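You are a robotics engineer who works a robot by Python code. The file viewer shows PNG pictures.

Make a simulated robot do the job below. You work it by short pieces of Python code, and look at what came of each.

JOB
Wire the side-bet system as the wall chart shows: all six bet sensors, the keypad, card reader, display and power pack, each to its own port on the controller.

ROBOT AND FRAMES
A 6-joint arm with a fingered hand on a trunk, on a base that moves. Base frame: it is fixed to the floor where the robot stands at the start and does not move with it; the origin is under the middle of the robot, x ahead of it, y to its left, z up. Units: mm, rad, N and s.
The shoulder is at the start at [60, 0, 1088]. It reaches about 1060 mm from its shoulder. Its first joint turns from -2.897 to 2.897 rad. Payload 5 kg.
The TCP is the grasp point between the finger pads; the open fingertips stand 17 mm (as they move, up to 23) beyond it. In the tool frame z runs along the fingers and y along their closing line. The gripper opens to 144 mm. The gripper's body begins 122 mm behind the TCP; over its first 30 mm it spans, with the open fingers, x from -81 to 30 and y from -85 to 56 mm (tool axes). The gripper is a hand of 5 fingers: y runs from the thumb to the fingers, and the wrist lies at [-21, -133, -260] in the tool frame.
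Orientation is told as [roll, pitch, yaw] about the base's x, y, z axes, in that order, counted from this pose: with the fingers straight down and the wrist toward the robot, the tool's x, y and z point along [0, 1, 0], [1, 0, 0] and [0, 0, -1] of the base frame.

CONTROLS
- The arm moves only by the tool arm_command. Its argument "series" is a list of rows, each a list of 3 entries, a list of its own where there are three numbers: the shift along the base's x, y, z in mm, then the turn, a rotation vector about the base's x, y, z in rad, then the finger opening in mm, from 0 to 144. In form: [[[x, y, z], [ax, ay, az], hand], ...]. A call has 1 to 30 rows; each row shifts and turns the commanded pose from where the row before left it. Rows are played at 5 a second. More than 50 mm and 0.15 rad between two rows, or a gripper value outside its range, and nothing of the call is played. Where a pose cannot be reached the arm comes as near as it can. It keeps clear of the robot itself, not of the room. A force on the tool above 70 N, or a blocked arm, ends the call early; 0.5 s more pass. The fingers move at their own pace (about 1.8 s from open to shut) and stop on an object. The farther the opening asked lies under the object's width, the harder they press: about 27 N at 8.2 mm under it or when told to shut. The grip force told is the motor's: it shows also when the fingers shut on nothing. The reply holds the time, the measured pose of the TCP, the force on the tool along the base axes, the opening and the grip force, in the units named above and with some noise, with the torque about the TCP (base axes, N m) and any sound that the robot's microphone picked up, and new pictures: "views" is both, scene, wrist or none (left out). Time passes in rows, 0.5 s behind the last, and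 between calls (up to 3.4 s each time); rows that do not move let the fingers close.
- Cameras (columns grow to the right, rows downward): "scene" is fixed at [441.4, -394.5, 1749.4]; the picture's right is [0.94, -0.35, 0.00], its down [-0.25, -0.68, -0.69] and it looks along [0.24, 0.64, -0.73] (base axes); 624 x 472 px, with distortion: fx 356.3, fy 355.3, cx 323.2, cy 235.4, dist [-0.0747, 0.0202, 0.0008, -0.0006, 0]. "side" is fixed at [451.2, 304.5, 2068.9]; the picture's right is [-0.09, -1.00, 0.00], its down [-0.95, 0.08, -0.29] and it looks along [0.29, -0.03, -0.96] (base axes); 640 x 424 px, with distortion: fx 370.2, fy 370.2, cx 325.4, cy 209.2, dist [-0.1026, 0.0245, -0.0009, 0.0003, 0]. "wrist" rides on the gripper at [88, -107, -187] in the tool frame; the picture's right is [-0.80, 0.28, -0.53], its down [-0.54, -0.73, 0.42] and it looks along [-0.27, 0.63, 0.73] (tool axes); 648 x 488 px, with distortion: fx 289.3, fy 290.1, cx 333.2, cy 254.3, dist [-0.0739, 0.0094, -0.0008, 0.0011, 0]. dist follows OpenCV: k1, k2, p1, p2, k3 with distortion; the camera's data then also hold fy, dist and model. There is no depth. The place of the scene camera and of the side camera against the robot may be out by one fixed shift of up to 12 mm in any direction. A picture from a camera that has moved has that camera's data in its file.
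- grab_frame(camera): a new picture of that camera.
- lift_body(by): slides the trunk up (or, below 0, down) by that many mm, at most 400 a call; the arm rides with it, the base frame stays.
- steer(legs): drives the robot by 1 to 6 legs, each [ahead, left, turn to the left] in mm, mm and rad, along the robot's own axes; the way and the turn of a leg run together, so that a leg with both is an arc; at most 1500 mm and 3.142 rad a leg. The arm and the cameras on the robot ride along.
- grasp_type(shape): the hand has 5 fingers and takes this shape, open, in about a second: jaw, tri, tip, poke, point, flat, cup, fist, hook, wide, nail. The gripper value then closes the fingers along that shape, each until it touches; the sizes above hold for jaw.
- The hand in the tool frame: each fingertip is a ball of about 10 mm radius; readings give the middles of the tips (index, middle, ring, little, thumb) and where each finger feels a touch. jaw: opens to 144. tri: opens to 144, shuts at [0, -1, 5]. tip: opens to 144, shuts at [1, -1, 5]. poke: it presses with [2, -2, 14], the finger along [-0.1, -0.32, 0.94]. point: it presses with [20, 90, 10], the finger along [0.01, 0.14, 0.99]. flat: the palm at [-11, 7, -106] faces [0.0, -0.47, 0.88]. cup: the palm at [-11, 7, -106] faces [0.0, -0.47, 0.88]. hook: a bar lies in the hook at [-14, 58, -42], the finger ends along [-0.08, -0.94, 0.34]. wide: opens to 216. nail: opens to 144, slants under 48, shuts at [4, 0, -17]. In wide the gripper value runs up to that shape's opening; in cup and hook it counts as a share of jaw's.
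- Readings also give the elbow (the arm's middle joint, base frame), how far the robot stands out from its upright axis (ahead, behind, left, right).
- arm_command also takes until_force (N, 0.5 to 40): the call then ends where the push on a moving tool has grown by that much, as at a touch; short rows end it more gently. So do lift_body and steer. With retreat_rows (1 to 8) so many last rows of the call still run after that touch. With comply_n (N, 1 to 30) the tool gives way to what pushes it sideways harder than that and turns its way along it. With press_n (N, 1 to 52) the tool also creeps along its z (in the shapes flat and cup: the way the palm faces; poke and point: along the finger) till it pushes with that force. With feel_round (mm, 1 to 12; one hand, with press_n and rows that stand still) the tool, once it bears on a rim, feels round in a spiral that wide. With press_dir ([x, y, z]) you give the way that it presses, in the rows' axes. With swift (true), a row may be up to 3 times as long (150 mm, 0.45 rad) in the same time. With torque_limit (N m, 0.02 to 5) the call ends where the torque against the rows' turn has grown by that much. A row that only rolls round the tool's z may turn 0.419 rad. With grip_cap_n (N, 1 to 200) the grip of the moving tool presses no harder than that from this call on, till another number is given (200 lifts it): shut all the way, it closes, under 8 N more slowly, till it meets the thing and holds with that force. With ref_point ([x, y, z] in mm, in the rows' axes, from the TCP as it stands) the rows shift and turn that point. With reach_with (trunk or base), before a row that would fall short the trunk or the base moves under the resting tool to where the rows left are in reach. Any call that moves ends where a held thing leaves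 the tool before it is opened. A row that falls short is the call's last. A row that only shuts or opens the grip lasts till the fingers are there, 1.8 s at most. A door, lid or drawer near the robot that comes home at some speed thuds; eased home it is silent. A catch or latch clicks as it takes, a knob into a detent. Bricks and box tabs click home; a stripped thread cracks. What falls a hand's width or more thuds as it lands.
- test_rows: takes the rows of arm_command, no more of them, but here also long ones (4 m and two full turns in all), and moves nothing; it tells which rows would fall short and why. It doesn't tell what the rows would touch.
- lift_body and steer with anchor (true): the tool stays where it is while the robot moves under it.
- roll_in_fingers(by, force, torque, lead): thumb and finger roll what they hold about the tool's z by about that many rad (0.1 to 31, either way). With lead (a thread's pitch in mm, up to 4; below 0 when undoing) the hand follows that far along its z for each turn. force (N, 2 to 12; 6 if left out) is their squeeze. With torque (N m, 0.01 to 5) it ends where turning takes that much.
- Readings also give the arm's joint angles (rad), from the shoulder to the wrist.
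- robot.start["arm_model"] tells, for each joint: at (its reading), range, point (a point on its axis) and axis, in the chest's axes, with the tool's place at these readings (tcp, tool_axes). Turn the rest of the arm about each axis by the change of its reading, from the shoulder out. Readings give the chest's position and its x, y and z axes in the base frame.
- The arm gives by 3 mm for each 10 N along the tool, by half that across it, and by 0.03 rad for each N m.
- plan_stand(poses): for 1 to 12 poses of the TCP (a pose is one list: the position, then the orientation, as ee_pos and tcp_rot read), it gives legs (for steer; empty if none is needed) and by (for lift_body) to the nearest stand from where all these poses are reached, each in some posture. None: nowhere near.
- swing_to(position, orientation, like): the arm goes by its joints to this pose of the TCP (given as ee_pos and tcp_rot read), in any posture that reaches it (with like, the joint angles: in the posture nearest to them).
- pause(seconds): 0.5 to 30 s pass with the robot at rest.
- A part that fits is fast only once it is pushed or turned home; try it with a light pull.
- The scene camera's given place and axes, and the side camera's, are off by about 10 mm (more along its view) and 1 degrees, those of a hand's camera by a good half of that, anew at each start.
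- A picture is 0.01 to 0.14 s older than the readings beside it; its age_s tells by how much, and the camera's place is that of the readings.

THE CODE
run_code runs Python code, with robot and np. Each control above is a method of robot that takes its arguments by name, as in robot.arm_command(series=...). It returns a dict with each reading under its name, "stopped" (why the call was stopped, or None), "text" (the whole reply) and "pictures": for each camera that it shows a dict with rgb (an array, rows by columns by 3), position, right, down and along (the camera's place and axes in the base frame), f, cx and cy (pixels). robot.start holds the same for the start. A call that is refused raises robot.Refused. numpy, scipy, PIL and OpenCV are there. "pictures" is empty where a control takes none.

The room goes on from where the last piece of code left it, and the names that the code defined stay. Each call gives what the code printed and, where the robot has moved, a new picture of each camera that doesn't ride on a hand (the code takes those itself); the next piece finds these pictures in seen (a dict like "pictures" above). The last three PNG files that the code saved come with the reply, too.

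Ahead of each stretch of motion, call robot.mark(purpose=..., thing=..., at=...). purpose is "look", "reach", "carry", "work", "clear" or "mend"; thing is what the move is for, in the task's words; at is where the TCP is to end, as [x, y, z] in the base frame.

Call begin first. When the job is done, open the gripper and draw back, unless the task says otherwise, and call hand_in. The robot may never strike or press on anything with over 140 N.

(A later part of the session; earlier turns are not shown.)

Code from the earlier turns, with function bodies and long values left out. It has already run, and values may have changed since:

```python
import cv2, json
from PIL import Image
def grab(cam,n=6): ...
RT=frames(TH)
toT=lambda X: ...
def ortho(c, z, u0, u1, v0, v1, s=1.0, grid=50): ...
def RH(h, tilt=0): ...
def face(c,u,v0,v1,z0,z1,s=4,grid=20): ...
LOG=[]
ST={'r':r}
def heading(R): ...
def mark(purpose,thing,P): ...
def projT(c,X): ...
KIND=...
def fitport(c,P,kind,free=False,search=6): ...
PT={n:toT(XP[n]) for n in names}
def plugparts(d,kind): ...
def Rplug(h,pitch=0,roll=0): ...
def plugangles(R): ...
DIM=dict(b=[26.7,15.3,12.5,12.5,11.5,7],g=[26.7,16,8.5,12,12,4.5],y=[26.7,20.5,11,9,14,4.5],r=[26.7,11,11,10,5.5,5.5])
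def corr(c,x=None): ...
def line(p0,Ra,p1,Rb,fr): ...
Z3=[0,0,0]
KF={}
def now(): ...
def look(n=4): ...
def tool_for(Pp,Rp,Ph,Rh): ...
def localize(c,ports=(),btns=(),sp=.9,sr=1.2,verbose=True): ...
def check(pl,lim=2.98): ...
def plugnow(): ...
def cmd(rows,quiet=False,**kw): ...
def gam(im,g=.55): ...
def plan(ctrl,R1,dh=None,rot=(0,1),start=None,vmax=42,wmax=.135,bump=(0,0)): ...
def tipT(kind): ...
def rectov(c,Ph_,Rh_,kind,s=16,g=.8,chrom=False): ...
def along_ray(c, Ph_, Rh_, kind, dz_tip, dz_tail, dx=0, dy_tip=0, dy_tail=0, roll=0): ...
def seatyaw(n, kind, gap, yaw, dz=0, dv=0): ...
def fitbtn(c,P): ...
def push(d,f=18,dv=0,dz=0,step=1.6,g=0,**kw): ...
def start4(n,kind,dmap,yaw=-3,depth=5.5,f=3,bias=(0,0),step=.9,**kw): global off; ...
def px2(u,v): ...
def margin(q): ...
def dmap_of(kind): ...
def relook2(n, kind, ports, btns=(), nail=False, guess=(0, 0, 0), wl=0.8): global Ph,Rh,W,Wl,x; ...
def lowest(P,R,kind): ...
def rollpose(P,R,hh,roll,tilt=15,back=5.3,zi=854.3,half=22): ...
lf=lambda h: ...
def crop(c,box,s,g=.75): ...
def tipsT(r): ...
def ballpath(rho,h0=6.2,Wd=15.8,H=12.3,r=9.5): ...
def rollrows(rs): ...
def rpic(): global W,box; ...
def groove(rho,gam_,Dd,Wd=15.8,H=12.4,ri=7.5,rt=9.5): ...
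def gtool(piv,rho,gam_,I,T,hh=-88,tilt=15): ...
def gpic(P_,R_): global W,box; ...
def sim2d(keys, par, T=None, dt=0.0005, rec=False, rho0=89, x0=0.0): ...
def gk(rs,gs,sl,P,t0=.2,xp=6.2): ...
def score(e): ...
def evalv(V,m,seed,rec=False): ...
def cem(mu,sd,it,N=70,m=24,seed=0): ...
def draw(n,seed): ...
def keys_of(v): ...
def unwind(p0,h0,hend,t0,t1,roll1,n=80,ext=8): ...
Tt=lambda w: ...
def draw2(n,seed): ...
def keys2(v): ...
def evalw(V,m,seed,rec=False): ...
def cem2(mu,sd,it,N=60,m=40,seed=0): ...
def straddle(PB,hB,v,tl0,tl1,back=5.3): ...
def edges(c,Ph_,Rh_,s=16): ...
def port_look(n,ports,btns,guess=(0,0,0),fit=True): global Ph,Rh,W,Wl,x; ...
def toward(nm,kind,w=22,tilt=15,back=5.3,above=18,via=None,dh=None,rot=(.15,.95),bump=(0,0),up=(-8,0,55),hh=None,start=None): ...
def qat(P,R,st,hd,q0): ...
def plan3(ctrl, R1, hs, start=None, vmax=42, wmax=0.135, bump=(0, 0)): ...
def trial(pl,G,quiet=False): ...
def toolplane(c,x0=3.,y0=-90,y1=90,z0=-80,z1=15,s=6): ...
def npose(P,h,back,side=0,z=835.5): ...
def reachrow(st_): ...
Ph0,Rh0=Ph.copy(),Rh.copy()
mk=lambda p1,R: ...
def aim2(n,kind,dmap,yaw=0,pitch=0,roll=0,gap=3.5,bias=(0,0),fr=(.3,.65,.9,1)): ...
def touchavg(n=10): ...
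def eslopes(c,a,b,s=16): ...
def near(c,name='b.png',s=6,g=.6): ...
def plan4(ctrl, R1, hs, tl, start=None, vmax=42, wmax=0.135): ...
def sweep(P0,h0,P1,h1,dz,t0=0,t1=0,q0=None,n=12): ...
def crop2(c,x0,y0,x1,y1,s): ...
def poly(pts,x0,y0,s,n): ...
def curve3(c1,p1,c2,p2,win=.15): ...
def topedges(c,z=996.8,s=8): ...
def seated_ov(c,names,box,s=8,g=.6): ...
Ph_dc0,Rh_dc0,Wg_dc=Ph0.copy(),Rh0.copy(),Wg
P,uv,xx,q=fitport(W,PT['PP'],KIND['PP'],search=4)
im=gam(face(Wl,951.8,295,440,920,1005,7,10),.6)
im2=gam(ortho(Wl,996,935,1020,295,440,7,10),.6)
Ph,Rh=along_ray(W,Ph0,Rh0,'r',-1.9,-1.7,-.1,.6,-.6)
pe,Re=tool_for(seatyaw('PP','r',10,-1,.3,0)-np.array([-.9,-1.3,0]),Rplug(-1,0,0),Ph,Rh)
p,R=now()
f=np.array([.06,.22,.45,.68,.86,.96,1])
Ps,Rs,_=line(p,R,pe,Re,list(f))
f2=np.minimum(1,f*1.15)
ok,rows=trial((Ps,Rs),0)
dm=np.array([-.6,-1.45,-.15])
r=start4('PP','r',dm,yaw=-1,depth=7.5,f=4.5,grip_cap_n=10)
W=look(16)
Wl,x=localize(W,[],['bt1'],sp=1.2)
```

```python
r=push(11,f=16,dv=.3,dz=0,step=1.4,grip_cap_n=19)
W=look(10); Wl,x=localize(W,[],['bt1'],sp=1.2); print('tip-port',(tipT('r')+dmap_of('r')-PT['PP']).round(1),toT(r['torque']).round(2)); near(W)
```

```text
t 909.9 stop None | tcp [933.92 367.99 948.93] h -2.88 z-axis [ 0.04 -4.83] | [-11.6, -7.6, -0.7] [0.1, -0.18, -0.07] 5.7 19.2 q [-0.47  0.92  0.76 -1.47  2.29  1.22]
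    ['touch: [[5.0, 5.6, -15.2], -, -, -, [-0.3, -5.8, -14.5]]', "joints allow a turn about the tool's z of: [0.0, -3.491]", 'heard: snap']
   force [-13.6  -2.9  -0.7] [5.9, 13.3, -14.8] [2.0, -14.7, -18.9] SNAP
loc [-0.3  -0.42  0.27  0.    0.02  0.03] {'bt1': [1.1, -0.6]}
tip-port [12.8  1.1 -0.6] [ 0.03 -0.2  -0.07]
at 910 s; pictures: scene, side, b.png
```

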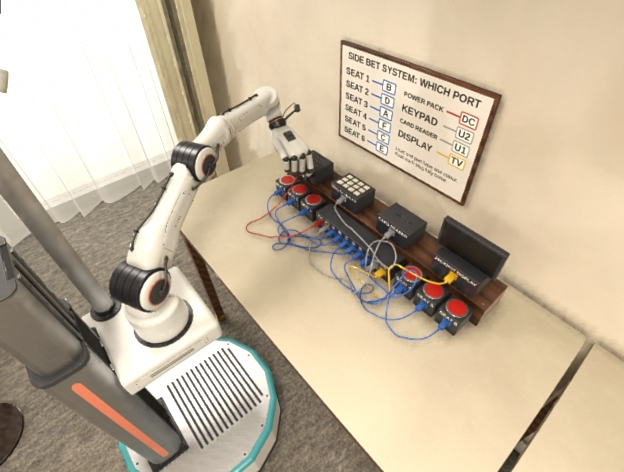

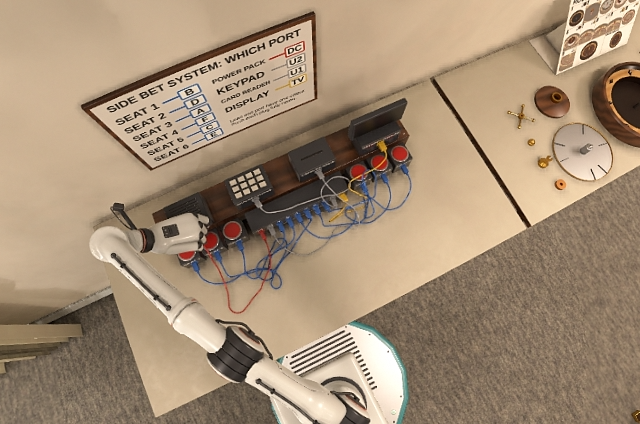

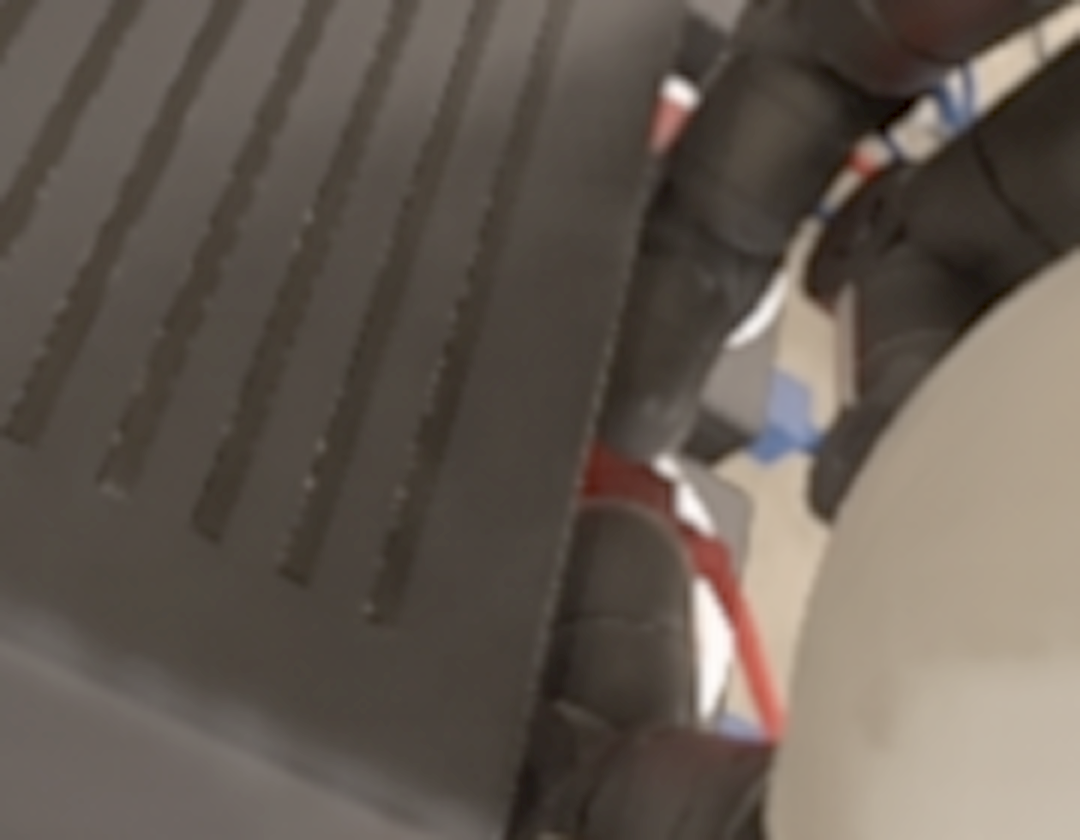

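```python
p,R=now(); p1=p+[-5,-.4,0]; pz=np.array([690,350,1060.])
Pl=np.array([p,p+[-3,-.3,0],p1,p1+[-.5,0,1],p1+[-2,0,7],p1+[-6,0,19]]); st=(Pl[-1],R)
pl=plan([st[0]+[-25,0,55],pz+[90,0,-5],pz],RH(0,0),start=st) if False else plan3([st[0]+[-25,0,55],pz+[90,0,-5],pz],RH(5,0),[(0,heading(R)),(.5,1),(1,5)],start=st); check(pl)
Ps=np.vstack([Pl[:-1],pl[0]]); Rs=np.concatenate([[R]*5,pl[1]]); n=len(Ps)
G=[0,0,22,22,22,22,22,22]+list(np.linspace(40,110,n-8))
ok,rows=trial((Ps,Rs),G); print(Ps[5:].round(0).astype(int).tolist())
if ok:
    mark('clear','seated power pack plug',pz); r=cmd(rows[:2],grip_cap_n=200)
    if r['gripper_width']<15 or r['grip_force']>1.5: r=cmd([[Z3,Z3,22]])
    if r['grip_force']<1.5:
        r=cmd(rows[2:])
        W=look(32); Image.fromarray(cv2.resize(gam(W['rgb'],.8),None,fx=2,fy=2,interpolation=cv2.INTER_CUBIC)).save('c.png')
        S=corr(grab('scene',40)); D=corr(grab('side',40))
        Image.fromarray(np.vstack([gam(ortho(D,884,800,900,-400,470,1.8),.8),gam(ortho(S,884,800,900,-400,470,1.8),.8),gam(ortho(D,968,880,1000,-400,470,1.8),.8),gam(ortho(S,968,880,1000,-400,470,1.8),.8)])).save('a.png')
```

```text
rows 8 maxerr 0.0 max dq 0.18 qmax [-0.47  0.92  1.71 -1.27  2.31  1.42] qmin [-0.64  0.07  0.76 -1.49  2.12  1.18] end [-0.64  0.07  1.71 -1.27  2.12  1.42]
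   test: every row is in reach
[[923, 368, 968], [914, 367, 982], [890, 365, 1004], [854, 361, 1024], [815, 357, 1038], [776, 354, 1048], [735, 351, 1055], [704, 350, 1059], [690, 350, 1060]]
t 911.5 stop None | tcp [928.85 367.76 948.93] h -2.85 z-axis [ 0.08 -4.83] | [0.0, 0.0, -0.5] [0.01, 0.0, 0.01] 22.5 0.1 q [-0.48  0.9   0.79 -1.46  2.27  1.23]
    ["joints allow a turn about the tool's z of: [0.175, -3.665]"]
t 914.8 stop None | tcp [ 689.6   349.92 1060.09] h 4.98 z-axis [ 0.02 -0.02] | [0.5, -1.6, -0.7] [0.04, 0.01, 0.0] 109.7 0.0 q [-0.64  0.07  1.71 -1.27  2.12  1.42]
    ["joints allow a turn about the tool's z of: [1.047, -3.84]"]
at 915 s; pictures: scene, side, c.png, a.png
```

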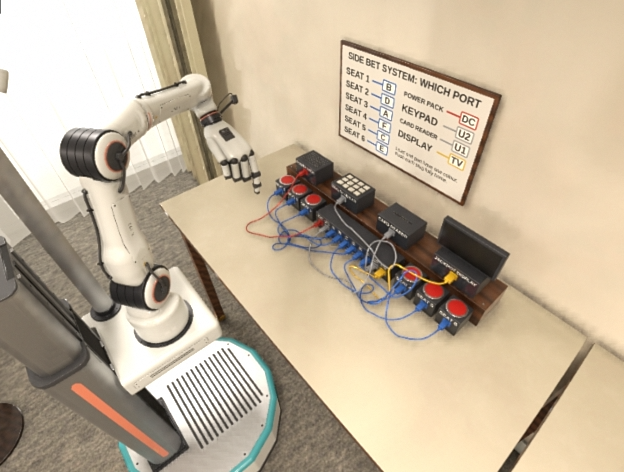

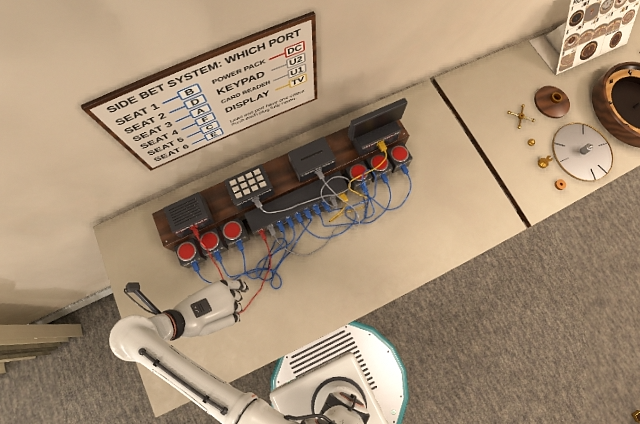

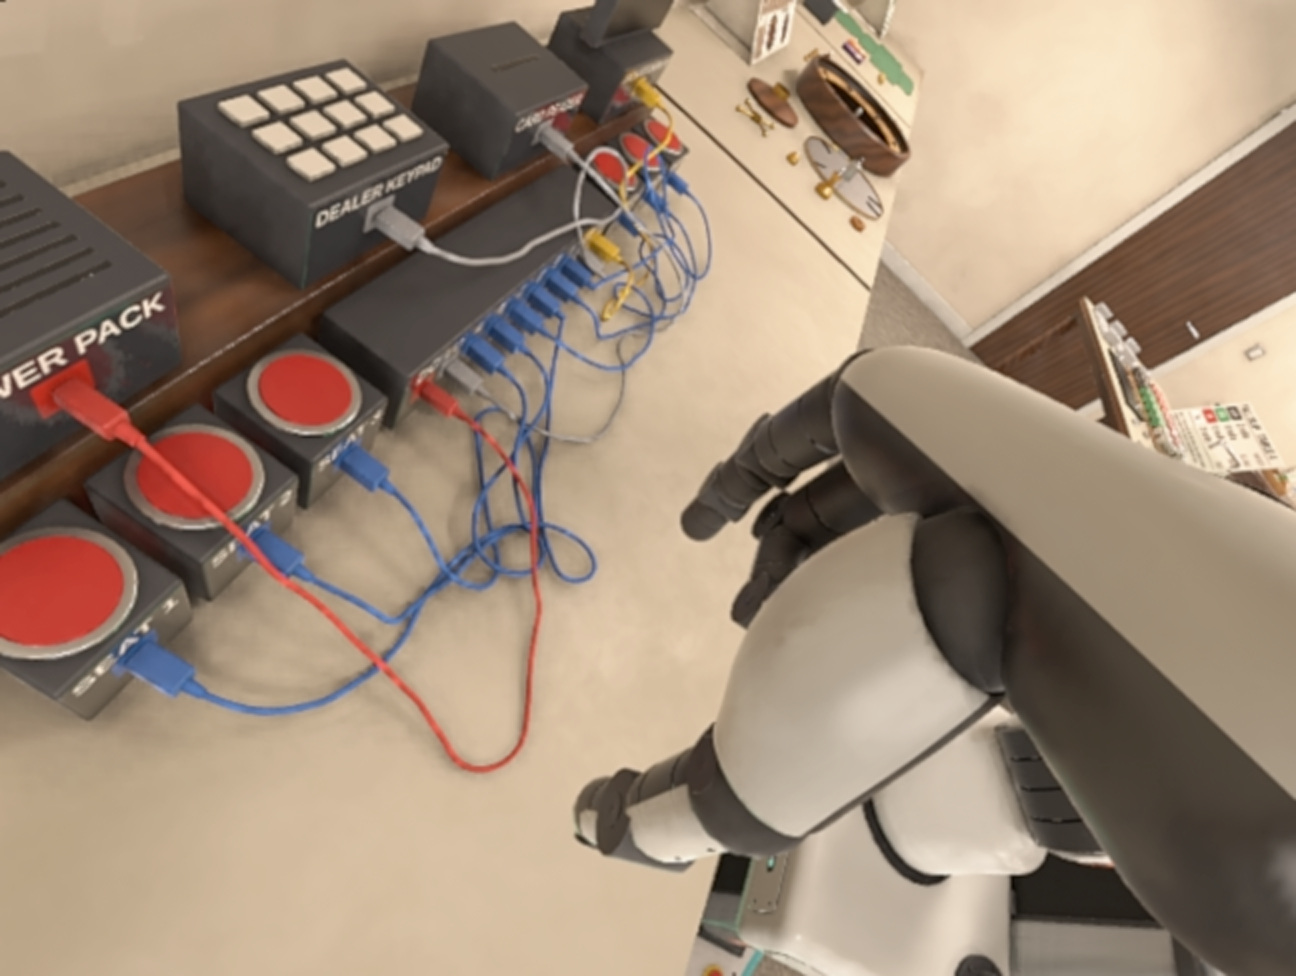

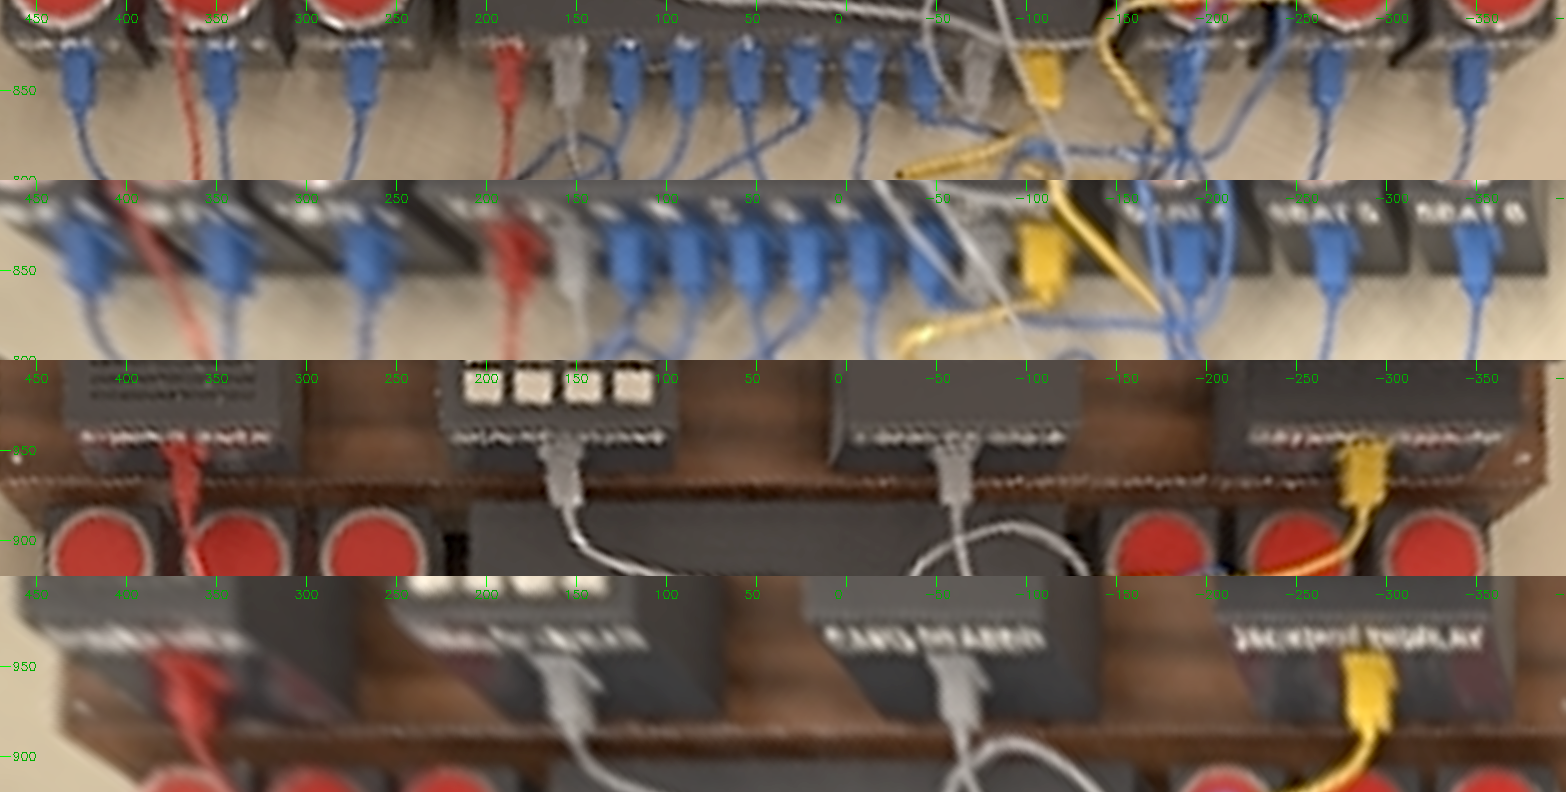

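```python
KD={n:'b' for n in ['A','B','C','D','E','F','S1','S2','S3','S4','S5','S6']}; KD.update(DC='r',PP='r',U1='g',U2='g',KP='g',CR='g',TV='y',JD='y')
def tile(c,n,s=6,half=26):
    k=KD[n]; P=PT[n]+[-1.0-DIM[k][0]/2,0,0]; m=projT(c,P); x0=int(np.clip(m[0]-half,0,648-2*half)); y0=int(np.clip(m[1]-half,0,488-2*half))
    im=crop2(c,x0,y0,x0+2*half,y0+2*half,s); X=plugparts(DIM[k],k)[0]; uv=projT(c,P+X)
    for q in uv[X[:,0]<0]: cv2.drawMarker(im,tuple(np.round((q-[x0,y0]+.5)*s).astype(int)),(0,255,0),0,7,1)
    cv2.putText(im,n,(5,22),0,.7,(255,0,255),2); return im
Wn,x=localize(W,[],['bt2','bt3'],sp=1.2); Wr,x=localize(Wg_dc,[],['bt5'],sp=1.2)
T1=[tile(Wn,n) for n in ['PP','S1','S2','S3','DC']]; T2=[tile(Wn,n) for n in ['U1','A','C','KP','CR']]; T3=[tile(Wr,n) for n in ['F','U2','TV','S4','S6']]; T4=[tile(Wn,n) for n in ['D','E','U2','JD','S5']]
Image.fromarray(np.vstack([np.hstack(t) for t in (T1,T2,T3,T4)])).save('a.png')
Image.fromarray(crop2(W,150,140,340,370,6)).save('b.png')
Image.fromarray(np.vstack([gam(ortho(D,858,660,890,-380,470,1.9),.8),gam(ortho(S,858,660,890,-380,470,1.9),.8)])).save('c.png')
print([ (i,toT(r['ee_pos']).round(0).astype(int).tolist()[1:]) for i,(rows,kw,r) in enumerate(LOG) if 'snap' in r['text']])
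print(set(str(r.get('heard')) for rows,kw,r in LOG), max(np.linalg.norm(r['wrist_force']) for rows,kw,r in LOG if 'wrist_force' in r))
```

```text
loc [-0.34 -1.82  0.01 -0.06  0.05 -0.33] {'bt2': [0.0, -0.1], 'bt3': [0.0, 0.1]}
loc [ 0.01 -0.07  0.22 -0.02 -0.04 -0.01] {'bt5': [0.4, -0.4]}
[(8, [-192, 885]), (26, [159, 948]), (34, [-79, 864]), (82, [-292, 944]), (105, [-42, 887]), (145, [-112, 881]), (161, [-351, 880]), (169, [-8, 886]), (189, [24, 886]), (258, [351, 885]), (268, [430, 887]), (276, [271, 887]), (288, [56, 888]), (298, [-269, 888]), (311, [156, 866]), (322, [89, 886]), (346, [121, 884]), (356, [-63, 952]), (365, [184, 866]), (373, [368, 948])]
{'snap', 'None'} 19.543541132558346
at 915 s; pictures: a.png, b.png, c.png
```

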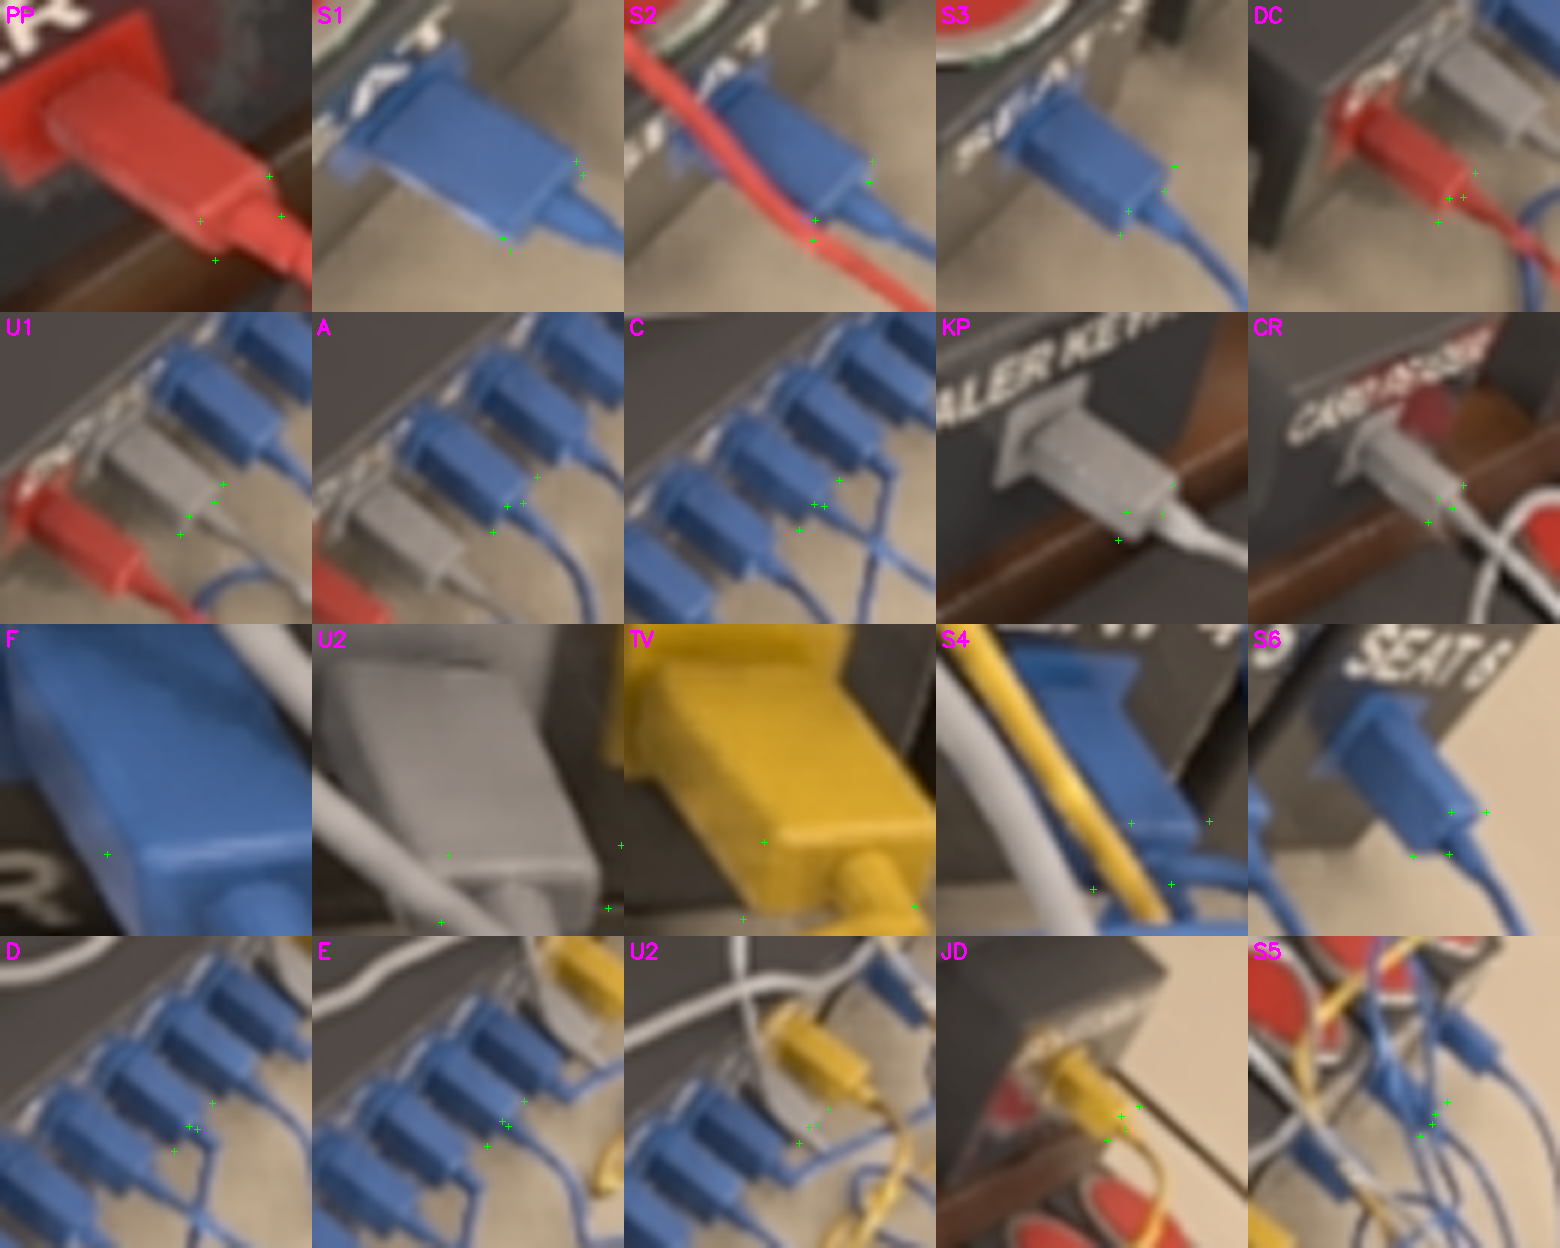

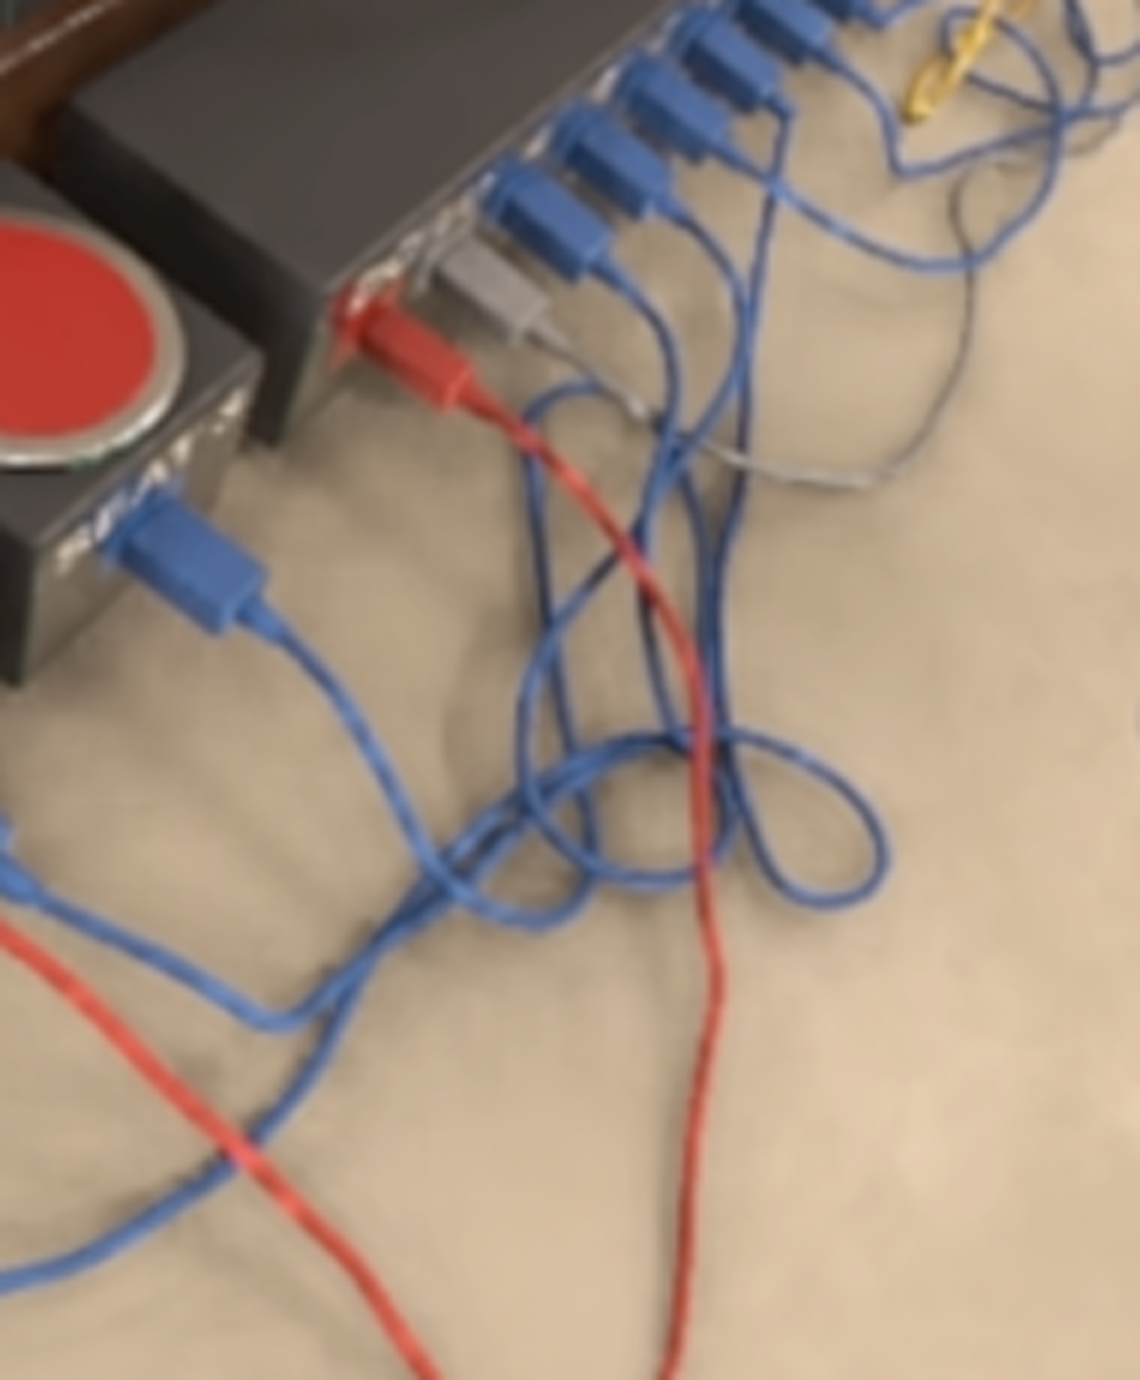

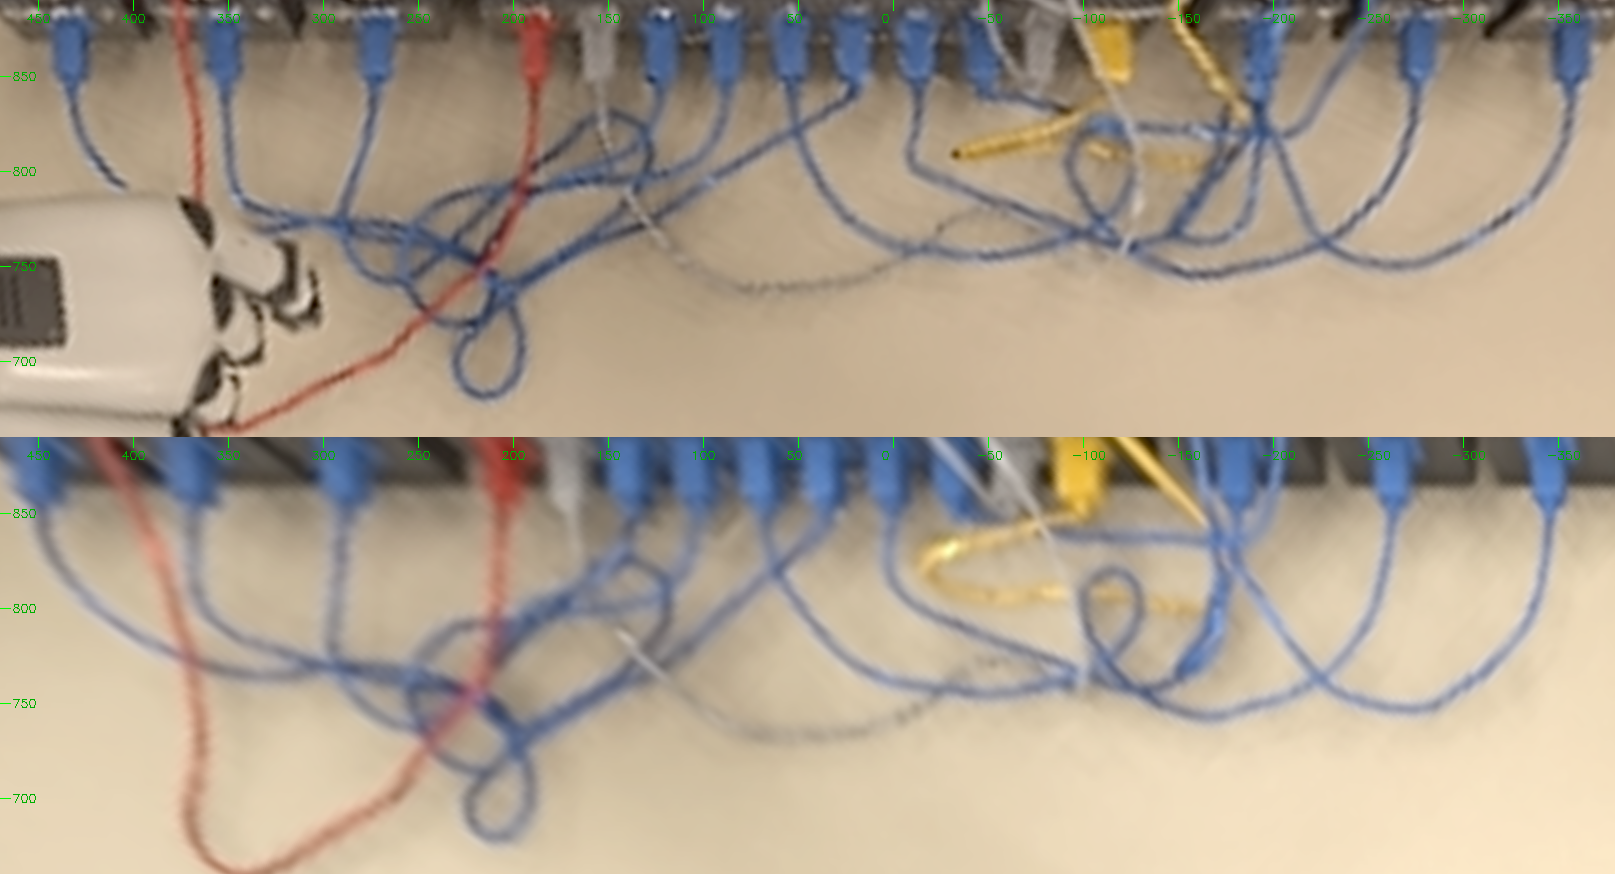

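```python
def ln(im,u1,v1,s,us):
    for u in us: y=int((u1-u)*s); cv2.line(im,(0,y),(im.shape[1],y),(0,255,0),1)
    return im
a=ln(gam(ortho(Wr,882.6,825,885,-130,-25,10,10),.65),885,-25,10,[871.3,844.1])
b=crop2(Wr,*[int(v) for v in (projT(Wr,PT['U2'])[0]-60,projT(Wr,PT['U2'])[1]-30,projT(Wr,PT['U2'])[0]+71,projT(Wr,PT['U2'])[1]+70)],8)
Image.fromarray(np.vstack([a[:,:1048],b[:,:1048]])).save('a.png'); print(RT@Wr['position'])
ims=[ln(gam(ortho(D,882.6,820,890,v-25,v+25,9,10),.7),890,v+25,9,[871.3,844.1]) for v in (155,-75.6)]+[ln(gam(ortho(S,882.6,820,890,v-25,v+25,9,10),.7),890,v+25,9,[871.3,844.1]) for v in (-75.6,)]
Image.fromarray(np.hstack(ims)).save('b.png')
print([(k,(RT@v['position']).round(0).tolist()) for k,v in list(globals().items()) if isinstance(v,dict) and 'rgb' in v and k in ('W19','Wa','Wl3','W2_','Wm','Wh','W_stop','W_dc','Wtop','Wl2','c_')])
```

```text
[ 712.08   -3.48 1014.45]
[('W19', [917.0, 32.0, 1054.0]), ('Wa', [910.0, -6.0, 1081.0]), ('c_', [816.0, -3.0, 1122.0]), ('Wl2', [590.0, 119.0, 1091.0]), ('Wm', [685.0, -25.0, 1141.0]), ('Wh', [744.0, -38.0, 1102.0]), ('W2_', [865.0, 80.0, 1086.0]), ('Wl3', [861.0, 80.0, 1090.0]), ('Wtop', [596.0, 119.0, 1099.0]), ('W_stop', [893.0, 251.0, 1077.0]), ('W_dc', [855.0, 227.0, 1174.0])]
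at 915 s; pictures: a.png, b.png
```

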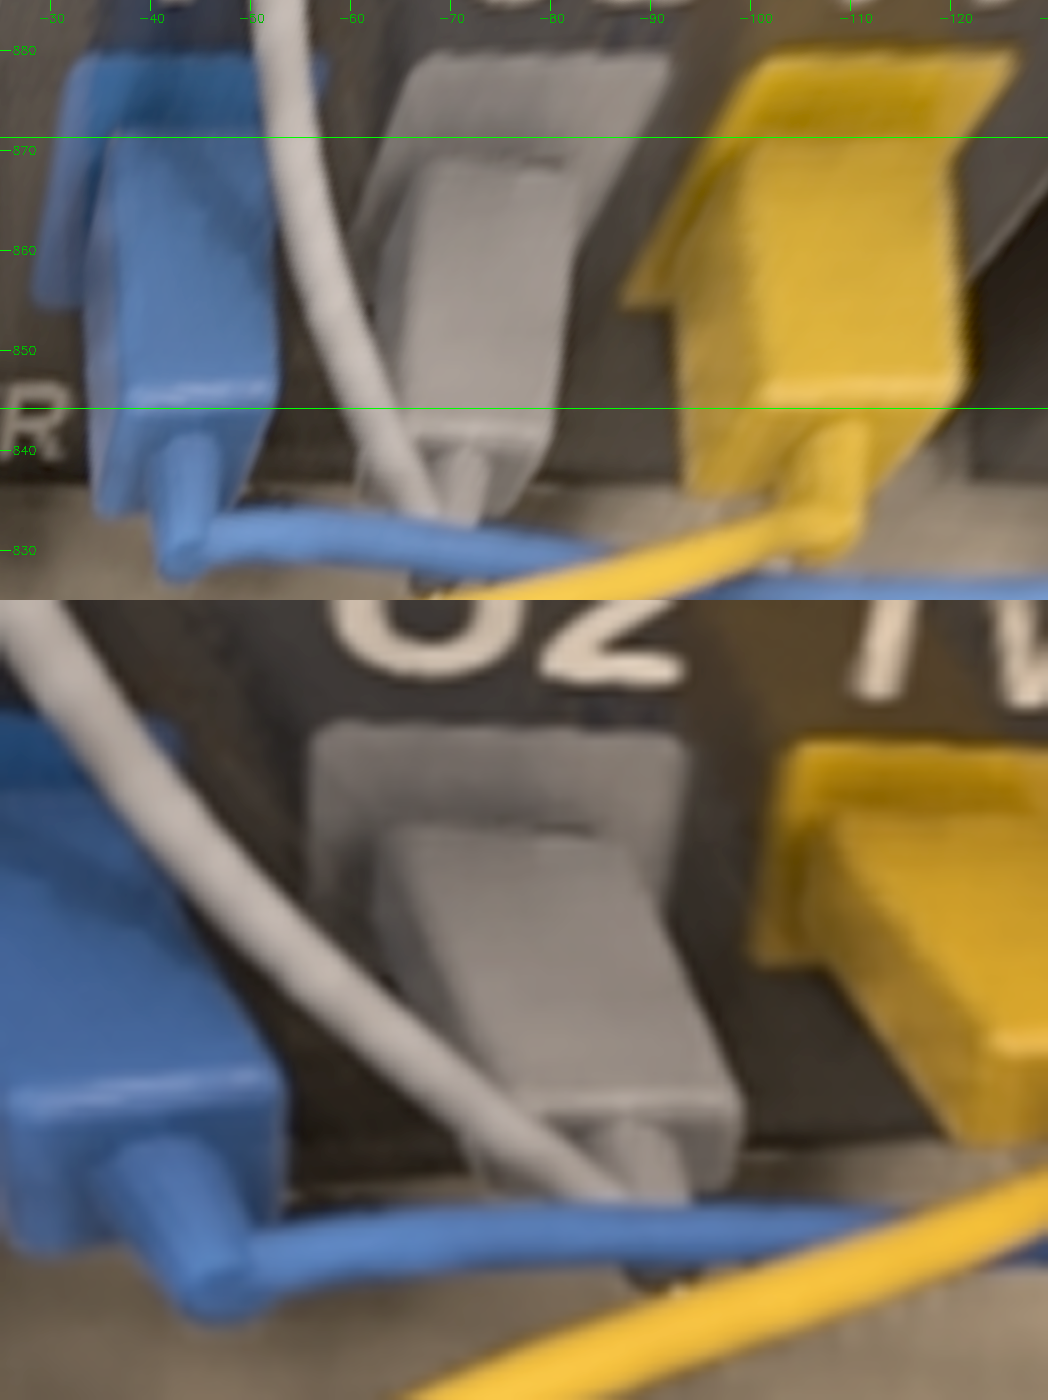

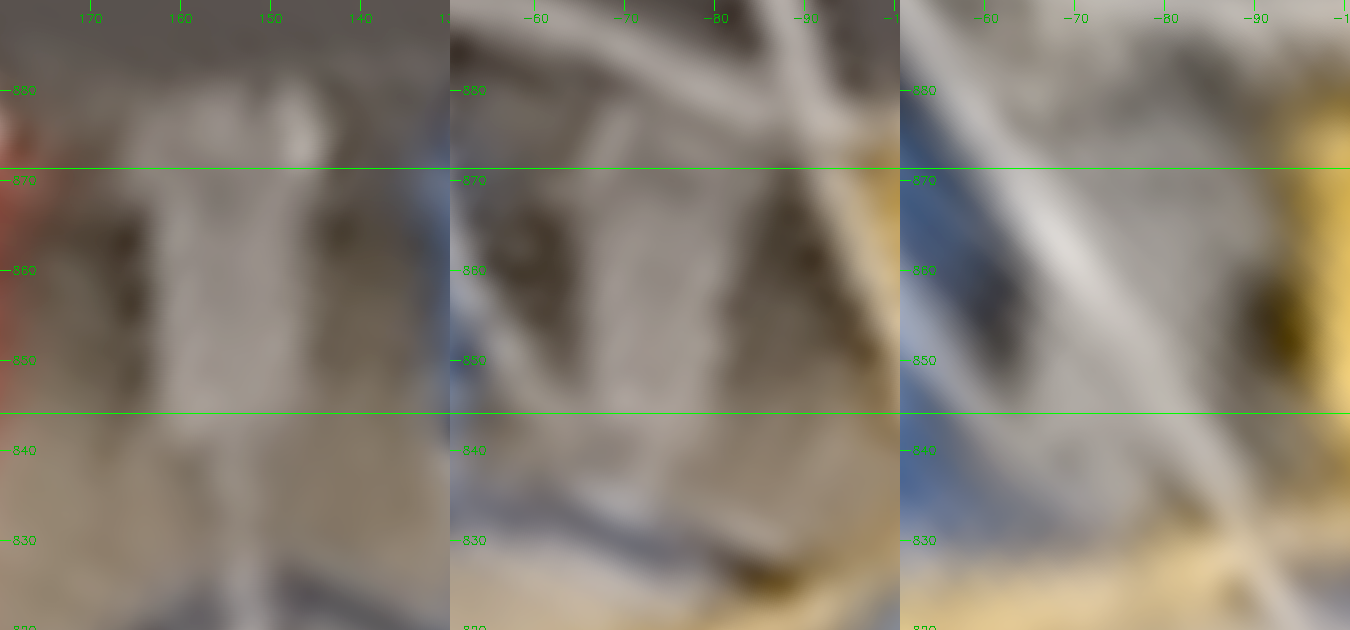

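```python
ims=[]
for k in ('W19','Wa','c_','W2_','Wl3','Wd'):
    c=globals()[k]; im=ln(gam(ortho(c,882.6,825,885,-125,-30,5.4,10),.6),885,-30,5.4,[871.3,844.1]); cv2.putText(im,k,(400,300),0,.8,(255,0,255),2); ims.append(im)
Image.fromarray(np.vstack([np.hstack(ims[:3]),np.hstack(ims[3:])])).save('a.png')
Image.fromarray(crop2(S,335,30,505,215,6)).save('b.png')
```

```text
at 915 s; pictures: a.png, b.png
```

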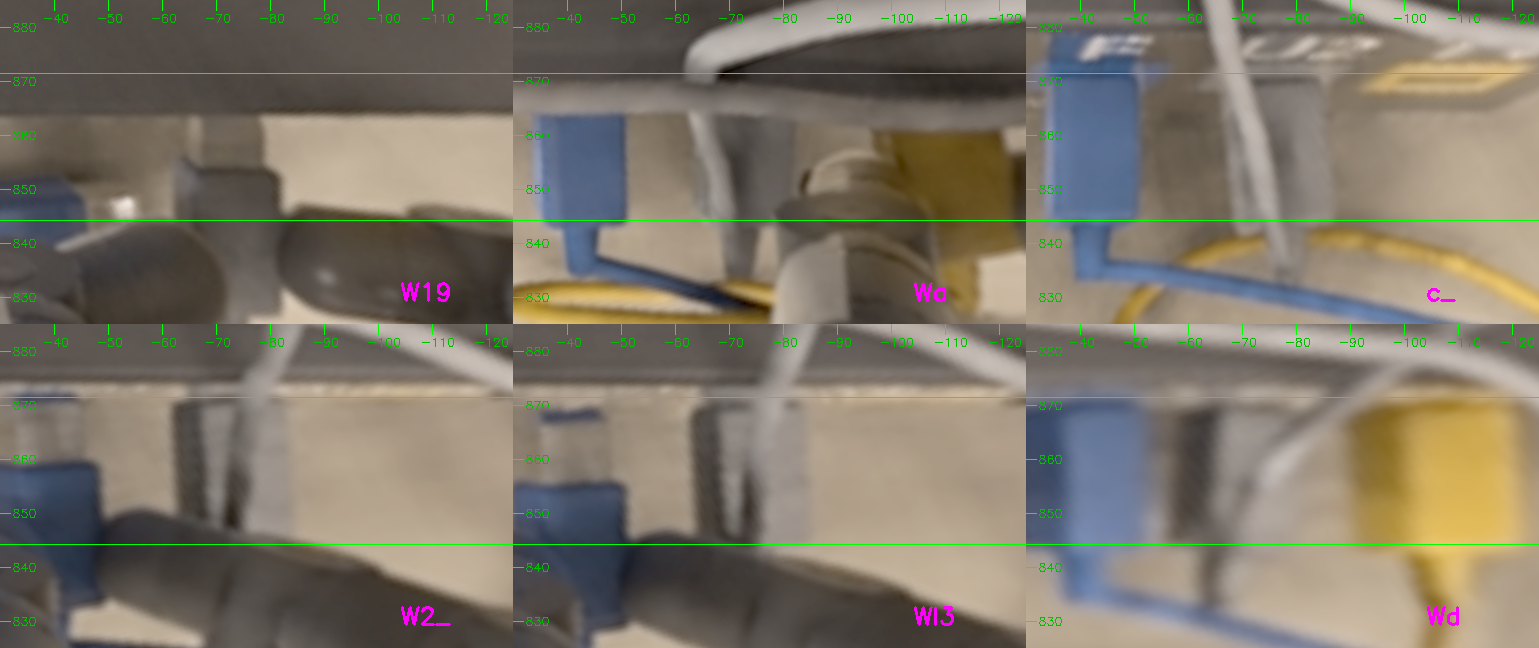

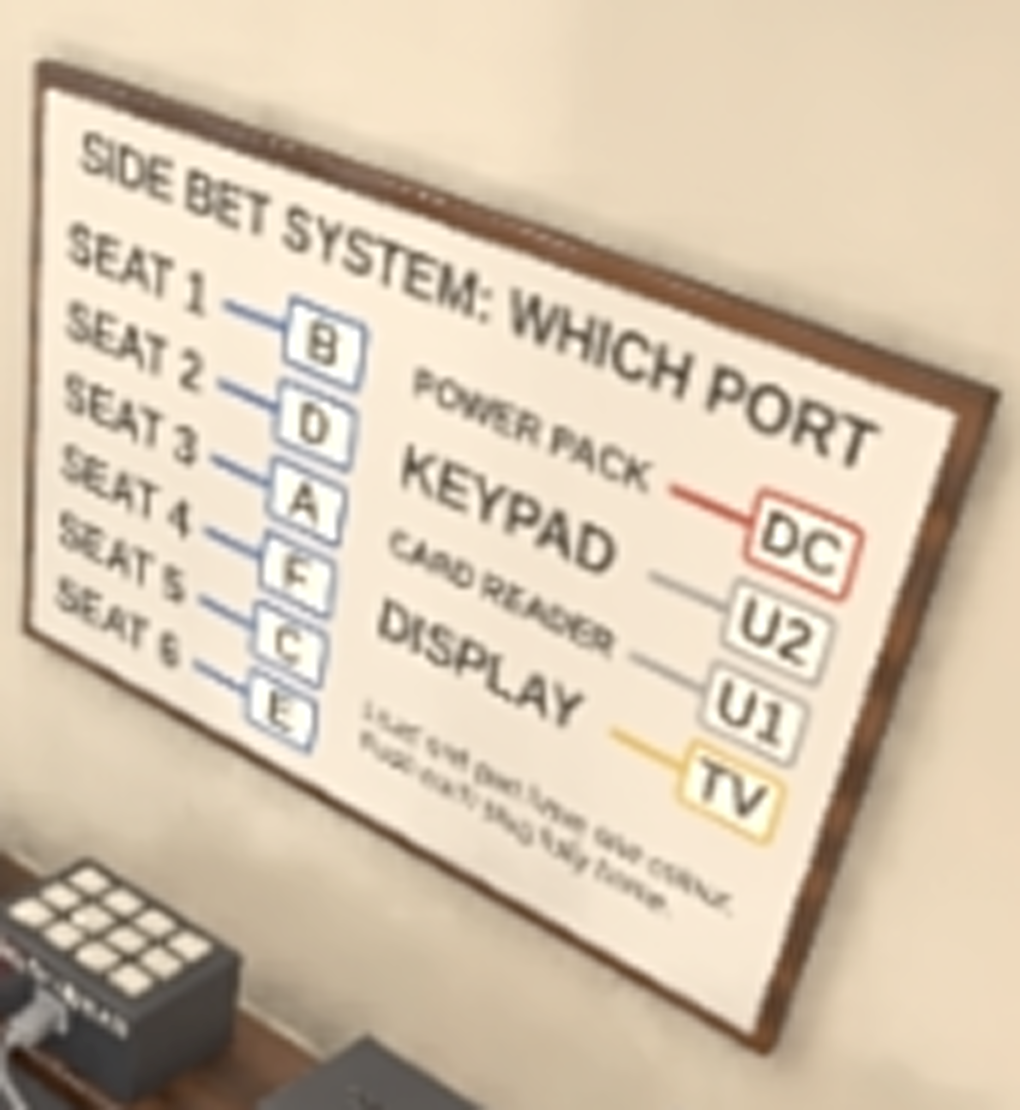

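Request:
hand_in()

```text
Handed in.
```

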